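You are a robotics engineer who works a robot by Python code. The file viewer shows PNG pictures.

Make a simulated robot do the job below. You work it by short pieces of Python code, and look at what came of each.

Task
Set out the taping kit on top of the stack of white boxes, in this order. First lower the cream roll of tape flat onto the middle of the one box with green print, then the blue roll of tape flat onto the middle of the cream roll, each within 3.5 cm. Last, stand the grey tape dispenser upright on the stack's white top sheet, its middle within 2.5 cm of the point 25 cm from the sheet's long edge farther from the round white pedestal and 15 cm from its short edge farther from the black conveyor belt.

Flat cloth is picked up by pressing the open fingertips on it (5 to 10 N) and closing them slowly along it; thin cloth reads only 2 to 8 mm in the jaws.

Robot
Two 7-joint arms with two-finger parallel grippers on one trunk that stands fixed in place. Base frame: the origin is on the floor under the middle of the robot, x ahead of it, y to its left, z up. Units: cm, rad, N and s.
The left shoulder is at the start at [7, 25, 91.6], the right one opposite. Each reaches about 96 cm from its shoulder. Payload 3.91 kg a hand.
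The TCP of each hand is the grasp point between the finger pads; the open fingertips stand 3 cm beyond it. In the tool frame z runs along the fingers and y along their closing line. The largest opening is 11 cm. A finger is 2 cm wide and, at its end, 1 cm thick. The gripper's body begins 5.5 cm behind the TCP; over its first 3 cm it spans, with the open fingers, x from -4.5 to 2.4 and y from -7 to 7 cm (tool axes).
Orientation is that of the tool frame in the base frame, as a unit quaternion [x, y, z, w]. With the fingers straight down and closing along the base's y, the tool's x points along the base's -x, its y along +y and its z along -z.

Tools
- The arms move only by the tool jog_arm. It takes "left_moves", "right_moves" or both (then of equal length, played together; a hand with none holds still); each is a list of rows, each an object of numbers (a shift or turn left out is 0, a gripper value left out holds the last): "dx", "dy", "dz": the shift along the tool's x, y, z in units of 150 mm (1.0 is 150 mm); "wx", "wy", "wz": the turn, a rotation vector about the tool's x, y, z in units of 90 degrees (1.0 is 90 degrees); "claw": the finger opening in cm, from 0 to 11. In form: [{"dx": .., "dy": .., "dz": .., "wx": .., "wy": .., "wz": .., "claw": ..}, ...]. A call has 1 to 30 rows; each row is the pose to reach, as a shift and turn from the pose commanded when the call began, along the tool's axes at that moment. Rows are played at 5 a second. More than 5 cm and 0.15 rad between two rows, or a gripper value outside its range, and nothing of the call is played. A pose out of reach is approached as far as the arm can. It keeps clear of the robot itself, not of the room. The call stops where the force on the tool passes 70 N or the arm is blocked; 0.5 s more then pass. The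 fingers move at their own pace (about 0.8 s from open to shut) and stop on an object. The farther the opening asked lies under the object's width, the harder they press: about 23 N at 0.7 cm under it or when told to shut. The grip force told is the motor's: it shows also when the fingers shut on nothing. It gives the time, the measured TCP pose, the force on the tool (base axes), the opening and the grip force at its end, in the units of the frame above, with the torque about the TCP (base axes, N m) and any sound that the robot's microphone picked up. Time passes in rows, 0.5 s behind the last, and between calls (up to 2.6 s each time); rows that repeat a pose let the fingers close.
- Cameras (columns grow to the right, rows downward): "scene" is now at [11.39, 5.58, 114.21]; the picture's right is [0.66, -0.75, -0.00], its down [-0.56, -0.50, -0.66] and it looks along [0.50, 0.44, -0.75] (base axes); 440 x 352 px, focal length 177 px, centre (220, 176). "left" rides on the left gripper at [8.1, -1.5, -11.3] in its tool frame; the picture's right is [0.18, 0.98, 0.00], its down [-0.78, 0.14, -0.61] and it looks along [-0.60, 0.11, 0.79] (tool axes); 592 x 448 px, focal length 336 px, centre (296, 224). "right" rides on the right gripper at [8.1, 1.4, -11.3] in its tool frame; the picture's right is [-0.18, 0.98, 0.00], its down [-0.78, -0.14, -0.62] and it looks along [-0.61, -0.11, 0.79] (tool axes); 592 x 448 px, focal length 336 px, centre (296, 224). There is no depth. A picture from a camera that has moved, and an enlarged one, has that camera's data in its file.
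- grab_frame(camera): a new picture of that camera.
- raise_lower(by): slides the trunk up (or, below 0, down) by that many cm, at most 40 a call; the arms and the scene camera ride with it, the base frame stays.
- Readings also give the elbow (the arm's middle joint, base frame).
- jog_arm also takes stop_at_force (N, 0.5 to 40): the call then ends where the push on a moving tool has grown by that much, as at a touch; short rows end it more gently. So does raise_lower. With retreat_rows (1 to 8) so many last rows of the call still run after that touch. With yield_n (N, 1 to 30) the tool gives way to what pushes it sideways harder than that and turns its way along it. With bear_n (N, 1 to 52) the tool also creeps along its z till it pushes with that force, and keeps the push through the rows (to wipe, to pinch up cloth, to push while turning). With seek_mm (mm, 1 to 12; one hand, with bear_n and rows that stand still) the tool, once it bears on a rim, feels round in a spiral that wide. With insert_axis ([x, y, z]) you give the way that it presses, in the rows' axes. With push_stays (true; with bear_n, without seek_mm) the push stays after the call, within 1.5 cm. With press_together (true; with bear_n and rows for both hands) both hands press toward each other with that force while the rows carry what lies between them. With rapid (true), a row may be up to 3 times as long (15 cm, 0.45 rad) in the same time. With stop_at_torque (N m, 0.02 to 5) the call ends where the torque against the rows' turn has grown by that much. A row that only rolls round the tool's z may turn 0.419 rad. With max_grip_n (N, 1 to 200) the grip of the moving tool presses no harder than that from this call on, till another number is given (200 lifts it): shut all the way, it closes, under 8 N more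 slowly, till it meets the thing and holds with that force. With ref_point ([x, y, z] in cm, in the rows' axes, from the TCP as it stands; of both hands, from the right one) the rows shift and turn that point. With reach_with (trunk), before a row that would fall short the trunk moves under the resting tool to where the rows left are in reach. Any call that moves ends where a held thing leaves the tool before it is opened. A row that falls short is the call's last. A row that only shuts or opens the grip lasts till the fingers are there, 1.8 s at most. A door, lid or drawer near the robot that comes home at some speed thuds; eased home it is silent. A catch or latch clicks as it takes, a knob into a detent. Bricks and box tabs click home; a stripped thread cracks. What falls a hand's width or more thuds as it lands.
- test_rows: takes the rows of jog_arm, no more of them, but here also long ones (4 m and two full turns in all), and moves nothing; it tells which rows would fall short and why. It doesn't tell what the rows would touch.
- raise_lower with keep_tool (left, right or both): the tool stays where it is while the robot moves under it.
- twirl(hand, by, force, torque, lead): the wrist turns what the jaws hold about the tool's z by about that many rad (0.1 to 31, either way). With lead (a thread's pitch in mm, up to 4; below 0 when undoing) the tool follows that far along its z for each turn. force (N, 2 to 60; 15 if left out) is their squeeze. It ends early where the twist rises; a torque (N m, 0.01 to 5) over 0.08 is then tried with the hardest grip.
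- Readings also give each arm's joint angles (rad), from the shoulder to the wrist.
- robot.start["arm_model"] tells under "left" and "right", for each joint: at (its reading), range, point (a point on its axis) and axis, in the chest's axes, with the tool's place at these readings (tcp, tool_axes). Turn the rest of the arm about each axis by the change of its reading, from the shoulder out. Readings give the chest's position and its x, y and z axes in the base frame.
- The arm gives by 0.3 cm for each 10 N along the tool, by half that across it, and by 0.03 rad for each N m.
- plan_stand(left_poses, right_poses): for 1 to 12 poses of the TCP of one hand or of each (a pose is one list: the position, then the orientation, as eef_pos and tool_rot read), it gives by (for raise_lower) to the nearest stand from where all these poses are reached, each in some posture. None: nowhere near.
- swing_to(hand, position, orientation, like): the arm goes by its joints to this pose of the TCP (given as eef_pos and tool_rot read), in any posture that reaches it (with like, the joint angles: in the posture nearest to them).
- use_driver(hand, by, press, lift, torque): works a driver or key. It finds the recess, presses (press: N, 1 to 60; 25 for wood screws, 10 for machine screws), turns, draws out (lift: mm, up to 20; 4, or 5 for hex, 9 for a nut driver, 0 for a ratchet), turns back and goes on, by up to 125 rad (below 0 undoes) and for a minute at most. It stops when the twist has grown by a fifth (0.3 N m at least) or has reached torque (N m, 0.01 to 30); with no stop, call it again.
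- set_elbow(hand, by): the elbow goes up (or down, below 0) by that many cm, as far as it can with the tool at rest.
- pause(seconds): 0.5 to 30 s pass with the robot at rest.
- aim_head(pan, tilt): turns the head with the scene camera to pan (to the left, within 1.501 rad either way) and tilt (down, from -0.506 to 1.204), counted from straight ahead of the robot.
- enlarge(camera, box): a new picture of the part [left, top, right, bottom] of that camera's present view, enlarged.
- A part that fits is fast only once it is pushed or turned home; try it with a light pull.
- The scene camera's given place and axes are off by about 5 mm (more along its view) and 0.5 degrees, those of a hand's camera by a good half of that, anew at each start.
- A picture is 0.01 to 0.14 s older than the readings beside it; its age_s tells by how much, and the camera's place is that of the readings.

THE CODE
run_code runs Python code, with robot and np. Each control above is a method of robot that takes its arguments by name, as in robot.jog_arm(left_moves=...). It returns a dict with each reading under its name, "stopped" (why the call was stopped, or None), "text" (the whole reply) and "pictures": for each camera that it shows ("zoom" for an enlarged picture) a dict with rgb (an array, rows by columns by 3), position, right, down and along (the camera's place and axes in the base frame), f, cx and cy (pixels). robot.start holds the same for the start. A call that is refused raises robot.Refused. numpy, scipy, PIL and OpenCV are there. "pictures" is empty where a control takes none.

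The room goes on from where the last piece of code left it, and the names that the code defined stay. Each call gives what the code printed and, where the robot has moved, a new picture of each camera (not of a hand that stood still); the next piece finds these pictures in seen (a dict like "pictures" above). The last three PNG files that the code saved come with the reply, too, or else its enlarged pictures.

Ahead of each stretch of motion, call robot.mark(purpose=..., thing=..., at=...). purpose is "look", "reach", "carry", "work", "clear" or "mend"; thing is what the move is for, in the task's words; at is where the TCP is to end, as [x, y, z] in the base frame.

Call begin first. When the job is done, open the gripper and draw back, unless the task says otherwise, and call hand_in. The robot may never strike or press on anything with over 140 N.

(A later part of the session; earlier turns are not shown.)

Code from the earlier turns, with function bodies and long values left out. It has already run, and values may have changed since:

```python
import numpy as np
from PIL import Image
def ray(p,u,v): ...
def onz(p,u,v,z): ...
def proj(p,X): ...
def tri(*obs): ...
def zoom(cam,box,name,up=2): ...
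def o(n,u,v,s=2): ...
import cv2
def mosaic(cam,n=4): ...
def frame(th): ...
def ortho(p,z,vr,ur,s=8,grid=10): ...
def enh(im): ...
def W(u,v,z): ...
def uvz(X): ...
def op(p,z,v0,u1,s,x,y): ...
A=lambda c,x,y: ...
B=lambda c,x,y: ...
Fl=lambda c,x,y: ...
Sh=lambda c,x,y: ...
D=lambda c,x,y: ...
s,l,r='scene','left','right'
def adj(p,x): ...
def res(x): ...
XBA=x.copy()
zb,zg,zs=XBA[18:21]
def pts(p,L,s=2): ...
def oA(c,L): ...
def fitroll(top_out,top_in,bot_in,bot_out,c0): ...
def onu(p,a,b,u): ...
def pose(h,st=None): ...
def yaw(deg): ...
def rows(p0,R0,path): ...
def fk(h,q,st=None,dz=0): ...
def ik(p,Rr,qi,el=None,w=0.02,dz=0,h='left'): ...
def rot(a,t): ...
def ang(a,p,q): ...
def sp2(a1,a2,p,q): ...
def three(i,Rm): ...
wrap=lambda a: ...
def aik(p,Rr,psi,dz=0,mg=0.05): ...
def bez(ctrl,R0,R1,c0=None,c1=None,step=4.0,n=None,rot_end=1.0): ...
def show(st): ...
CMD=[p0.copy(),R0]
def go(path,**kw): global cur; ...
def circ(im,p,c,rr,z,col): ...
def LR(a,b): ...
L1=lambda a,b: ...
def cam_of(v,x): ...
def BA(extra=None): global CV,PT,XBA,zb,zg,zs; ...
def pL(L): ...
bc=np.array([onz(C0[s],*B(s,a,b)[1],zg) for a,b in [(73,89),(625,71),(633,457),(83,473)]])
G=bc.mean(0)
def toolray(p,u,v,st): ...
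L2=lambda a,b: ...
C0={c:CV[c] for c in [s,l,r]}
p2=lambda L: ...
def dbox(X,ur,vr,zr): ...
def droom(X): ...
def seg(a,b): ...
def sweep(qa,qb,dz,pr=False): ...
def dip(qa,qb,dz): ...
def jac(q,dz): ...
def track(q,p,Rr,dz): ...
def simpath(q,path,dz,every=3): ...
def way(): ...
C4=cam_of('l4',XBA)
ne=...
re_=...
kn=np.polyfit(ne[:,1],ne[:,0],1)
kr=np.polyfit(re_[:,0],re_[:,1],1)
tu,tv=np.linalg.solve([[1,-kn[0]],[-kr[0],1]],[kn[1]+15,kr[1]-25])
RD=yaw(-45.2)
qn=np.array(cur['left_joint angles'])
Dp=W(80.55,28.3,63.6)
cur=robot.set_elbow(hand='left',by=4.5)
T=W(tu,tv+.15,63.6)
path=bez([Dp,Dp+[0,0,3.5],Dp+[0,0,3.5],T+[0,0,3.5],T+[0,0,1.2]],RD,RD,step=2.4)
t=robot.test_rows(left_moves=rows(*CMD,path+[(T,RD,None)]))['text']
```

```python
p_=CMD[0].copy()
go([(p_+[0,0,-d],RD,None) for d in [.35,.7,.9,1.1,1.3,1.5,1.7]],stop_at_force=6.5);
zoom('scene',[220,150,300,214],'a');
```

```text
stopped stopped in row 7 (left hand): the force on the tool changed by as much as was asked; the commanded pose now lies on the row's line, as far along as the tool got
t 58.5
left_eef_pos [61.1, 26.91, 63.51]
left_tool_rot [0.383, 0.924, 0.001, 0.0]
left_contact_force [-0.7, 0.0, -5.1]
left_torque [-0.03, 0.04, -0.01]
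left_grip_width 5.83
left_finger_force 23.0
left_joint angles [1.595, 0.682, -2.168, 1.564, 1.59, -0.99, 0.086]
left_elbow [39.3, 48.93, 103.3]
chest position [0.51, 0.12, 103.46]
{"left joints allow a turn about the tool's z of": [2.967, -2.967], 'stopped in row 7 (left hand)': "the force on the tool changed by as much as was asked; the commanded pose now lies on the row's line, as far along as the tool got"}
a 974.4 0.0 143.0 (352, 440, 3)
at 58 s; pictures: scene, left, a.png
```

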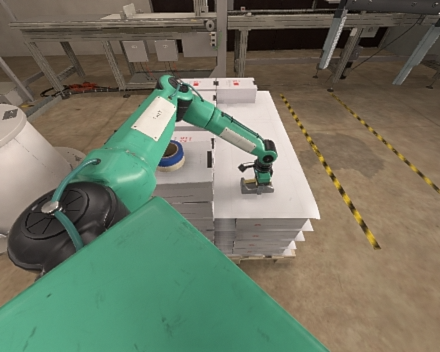

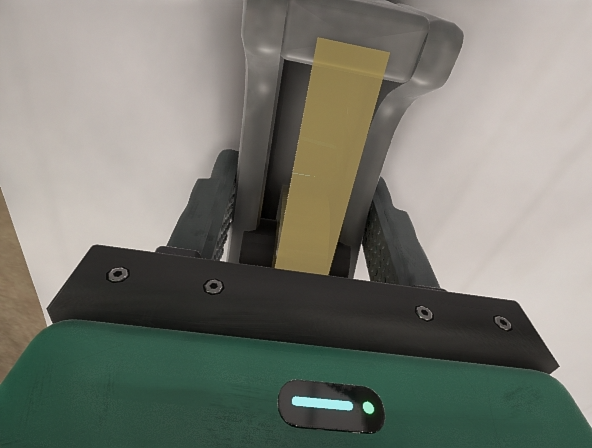

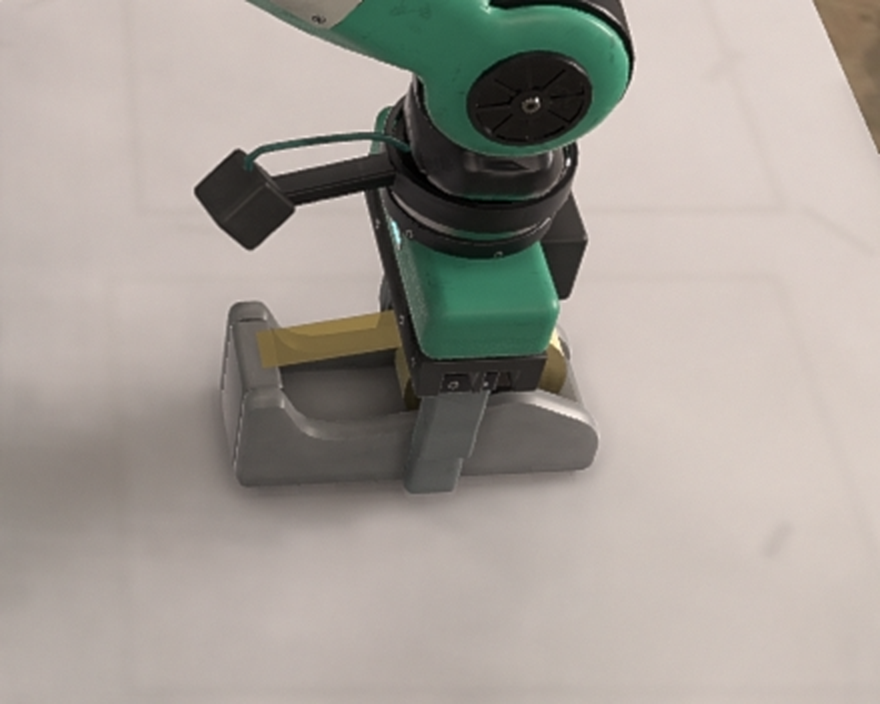

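```python
CMD[:]=[np.array([p_[0],p_[1],63.51]),RD];a_=CMD[0].copy()
robot.mark(purpose='clear',thing='grey tape dispenser',at=[float(a) for a in a_+[0,0,20]])
path=[(a_,RD,11)]+bez([a_,a_+[0,0,20]],RD,RD,n=9)
t=robot.test_rows(left_moves=rows(*CMD,path))['text'];print(t);assert 'short' not in t
go(path)
S5=adj(mosaic('scene',4),XBA[:6]);R5=adj(mosaic('right',4),XBA[12:18])
ims=[]
for cam,z in [(S5,zs),(R5,zs)]:
    im=ortho(cam,z,(5,52),(42,82),15,5);cv2.circle(im,(int((tv-5)*15),int((82-tu)*15)),int(2.5*15),(255,0,0),1);ims.append(im)
Image.fromarray(np.hstack(ims)).save('a.png')
im=S5['rgb'].copy();circ(im,S5,G,5.6,zg+5.1,(255,0,0));circ(im,S5,G,5.6,zg,(0,255,0))
for c in bc: q=proj(S5,c);cv2.circle(im,(int(q[0]),int(q[1])),3,(0,0,255),-1)
Image.fromarray(im[150:1100,350:1400]).save('b.png')
```

```text
every row is in reach
stopped None
t 61.4
left_eef_pos [61.0, 27.0, 83.49]
left_tool_rot [0.383, 0.924, 0.0, -0.001]
left_contact_force [-0.1, 0.6, 0.0]
left_torque [0.01, 0.01, 0.02]
left_grip_width 10.99
left_finger_force 0.1
left_joint angles [1.899, 0.787, -2.053, 1.705, 1.772, -1.302, 0.051]
left_elbow [35.49, 52.09, 112.13]
chest position [0.48, 0.09, 103.33]
{"left joints allow a turn about the tool's z of": [2.967, -2.967]}
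at 61 s; pictures: scene, left, a.png, b.png
```

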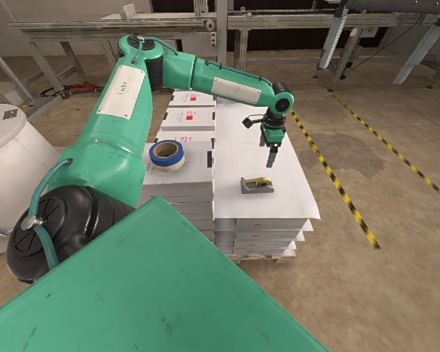

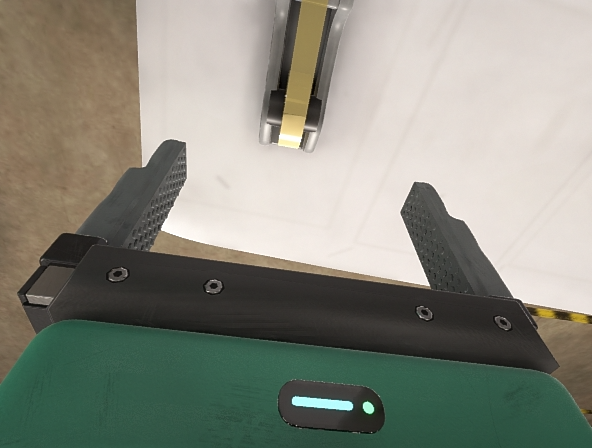

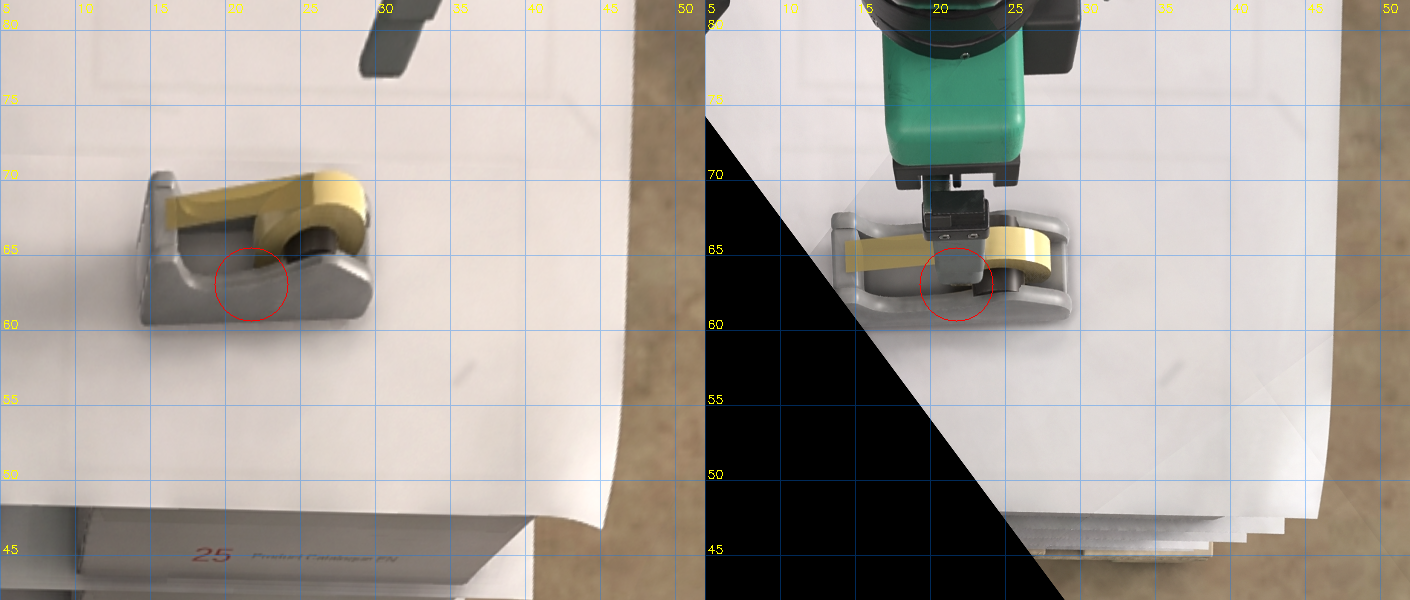

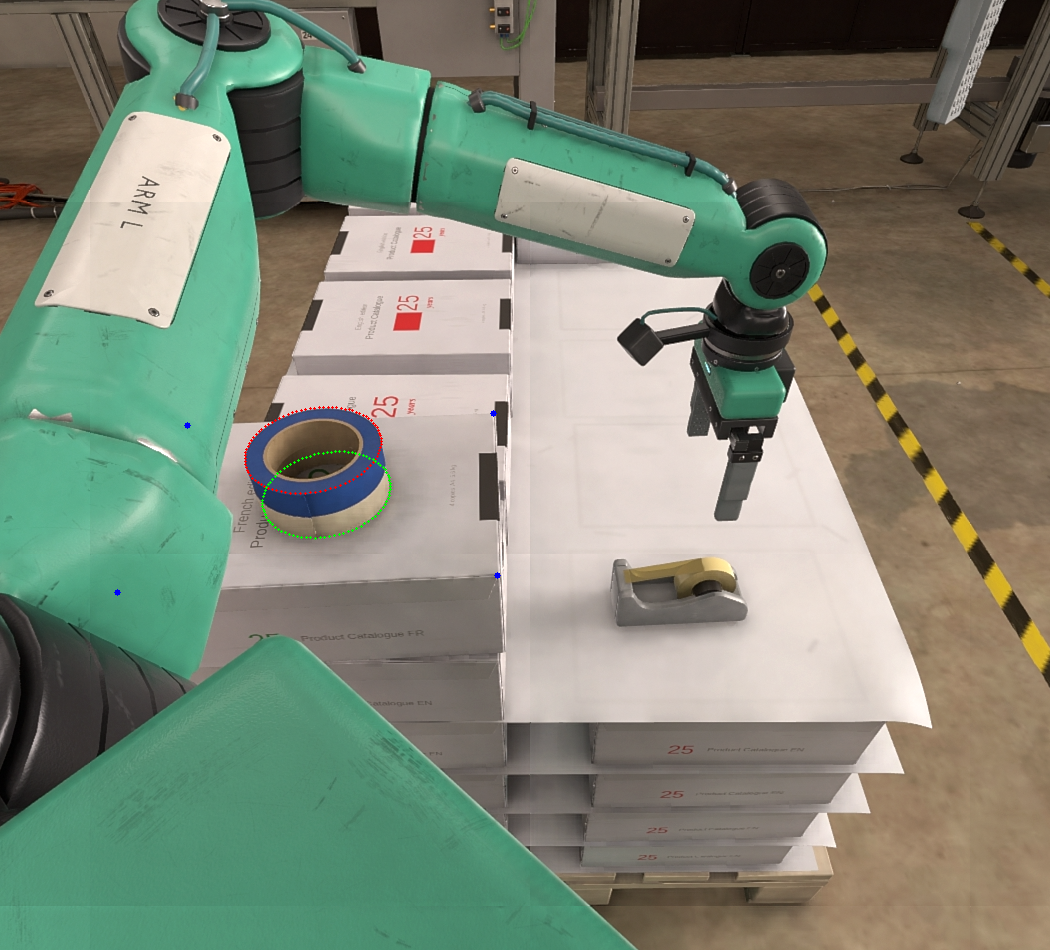

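Request:
hand_in()

```text
Handed in.
```

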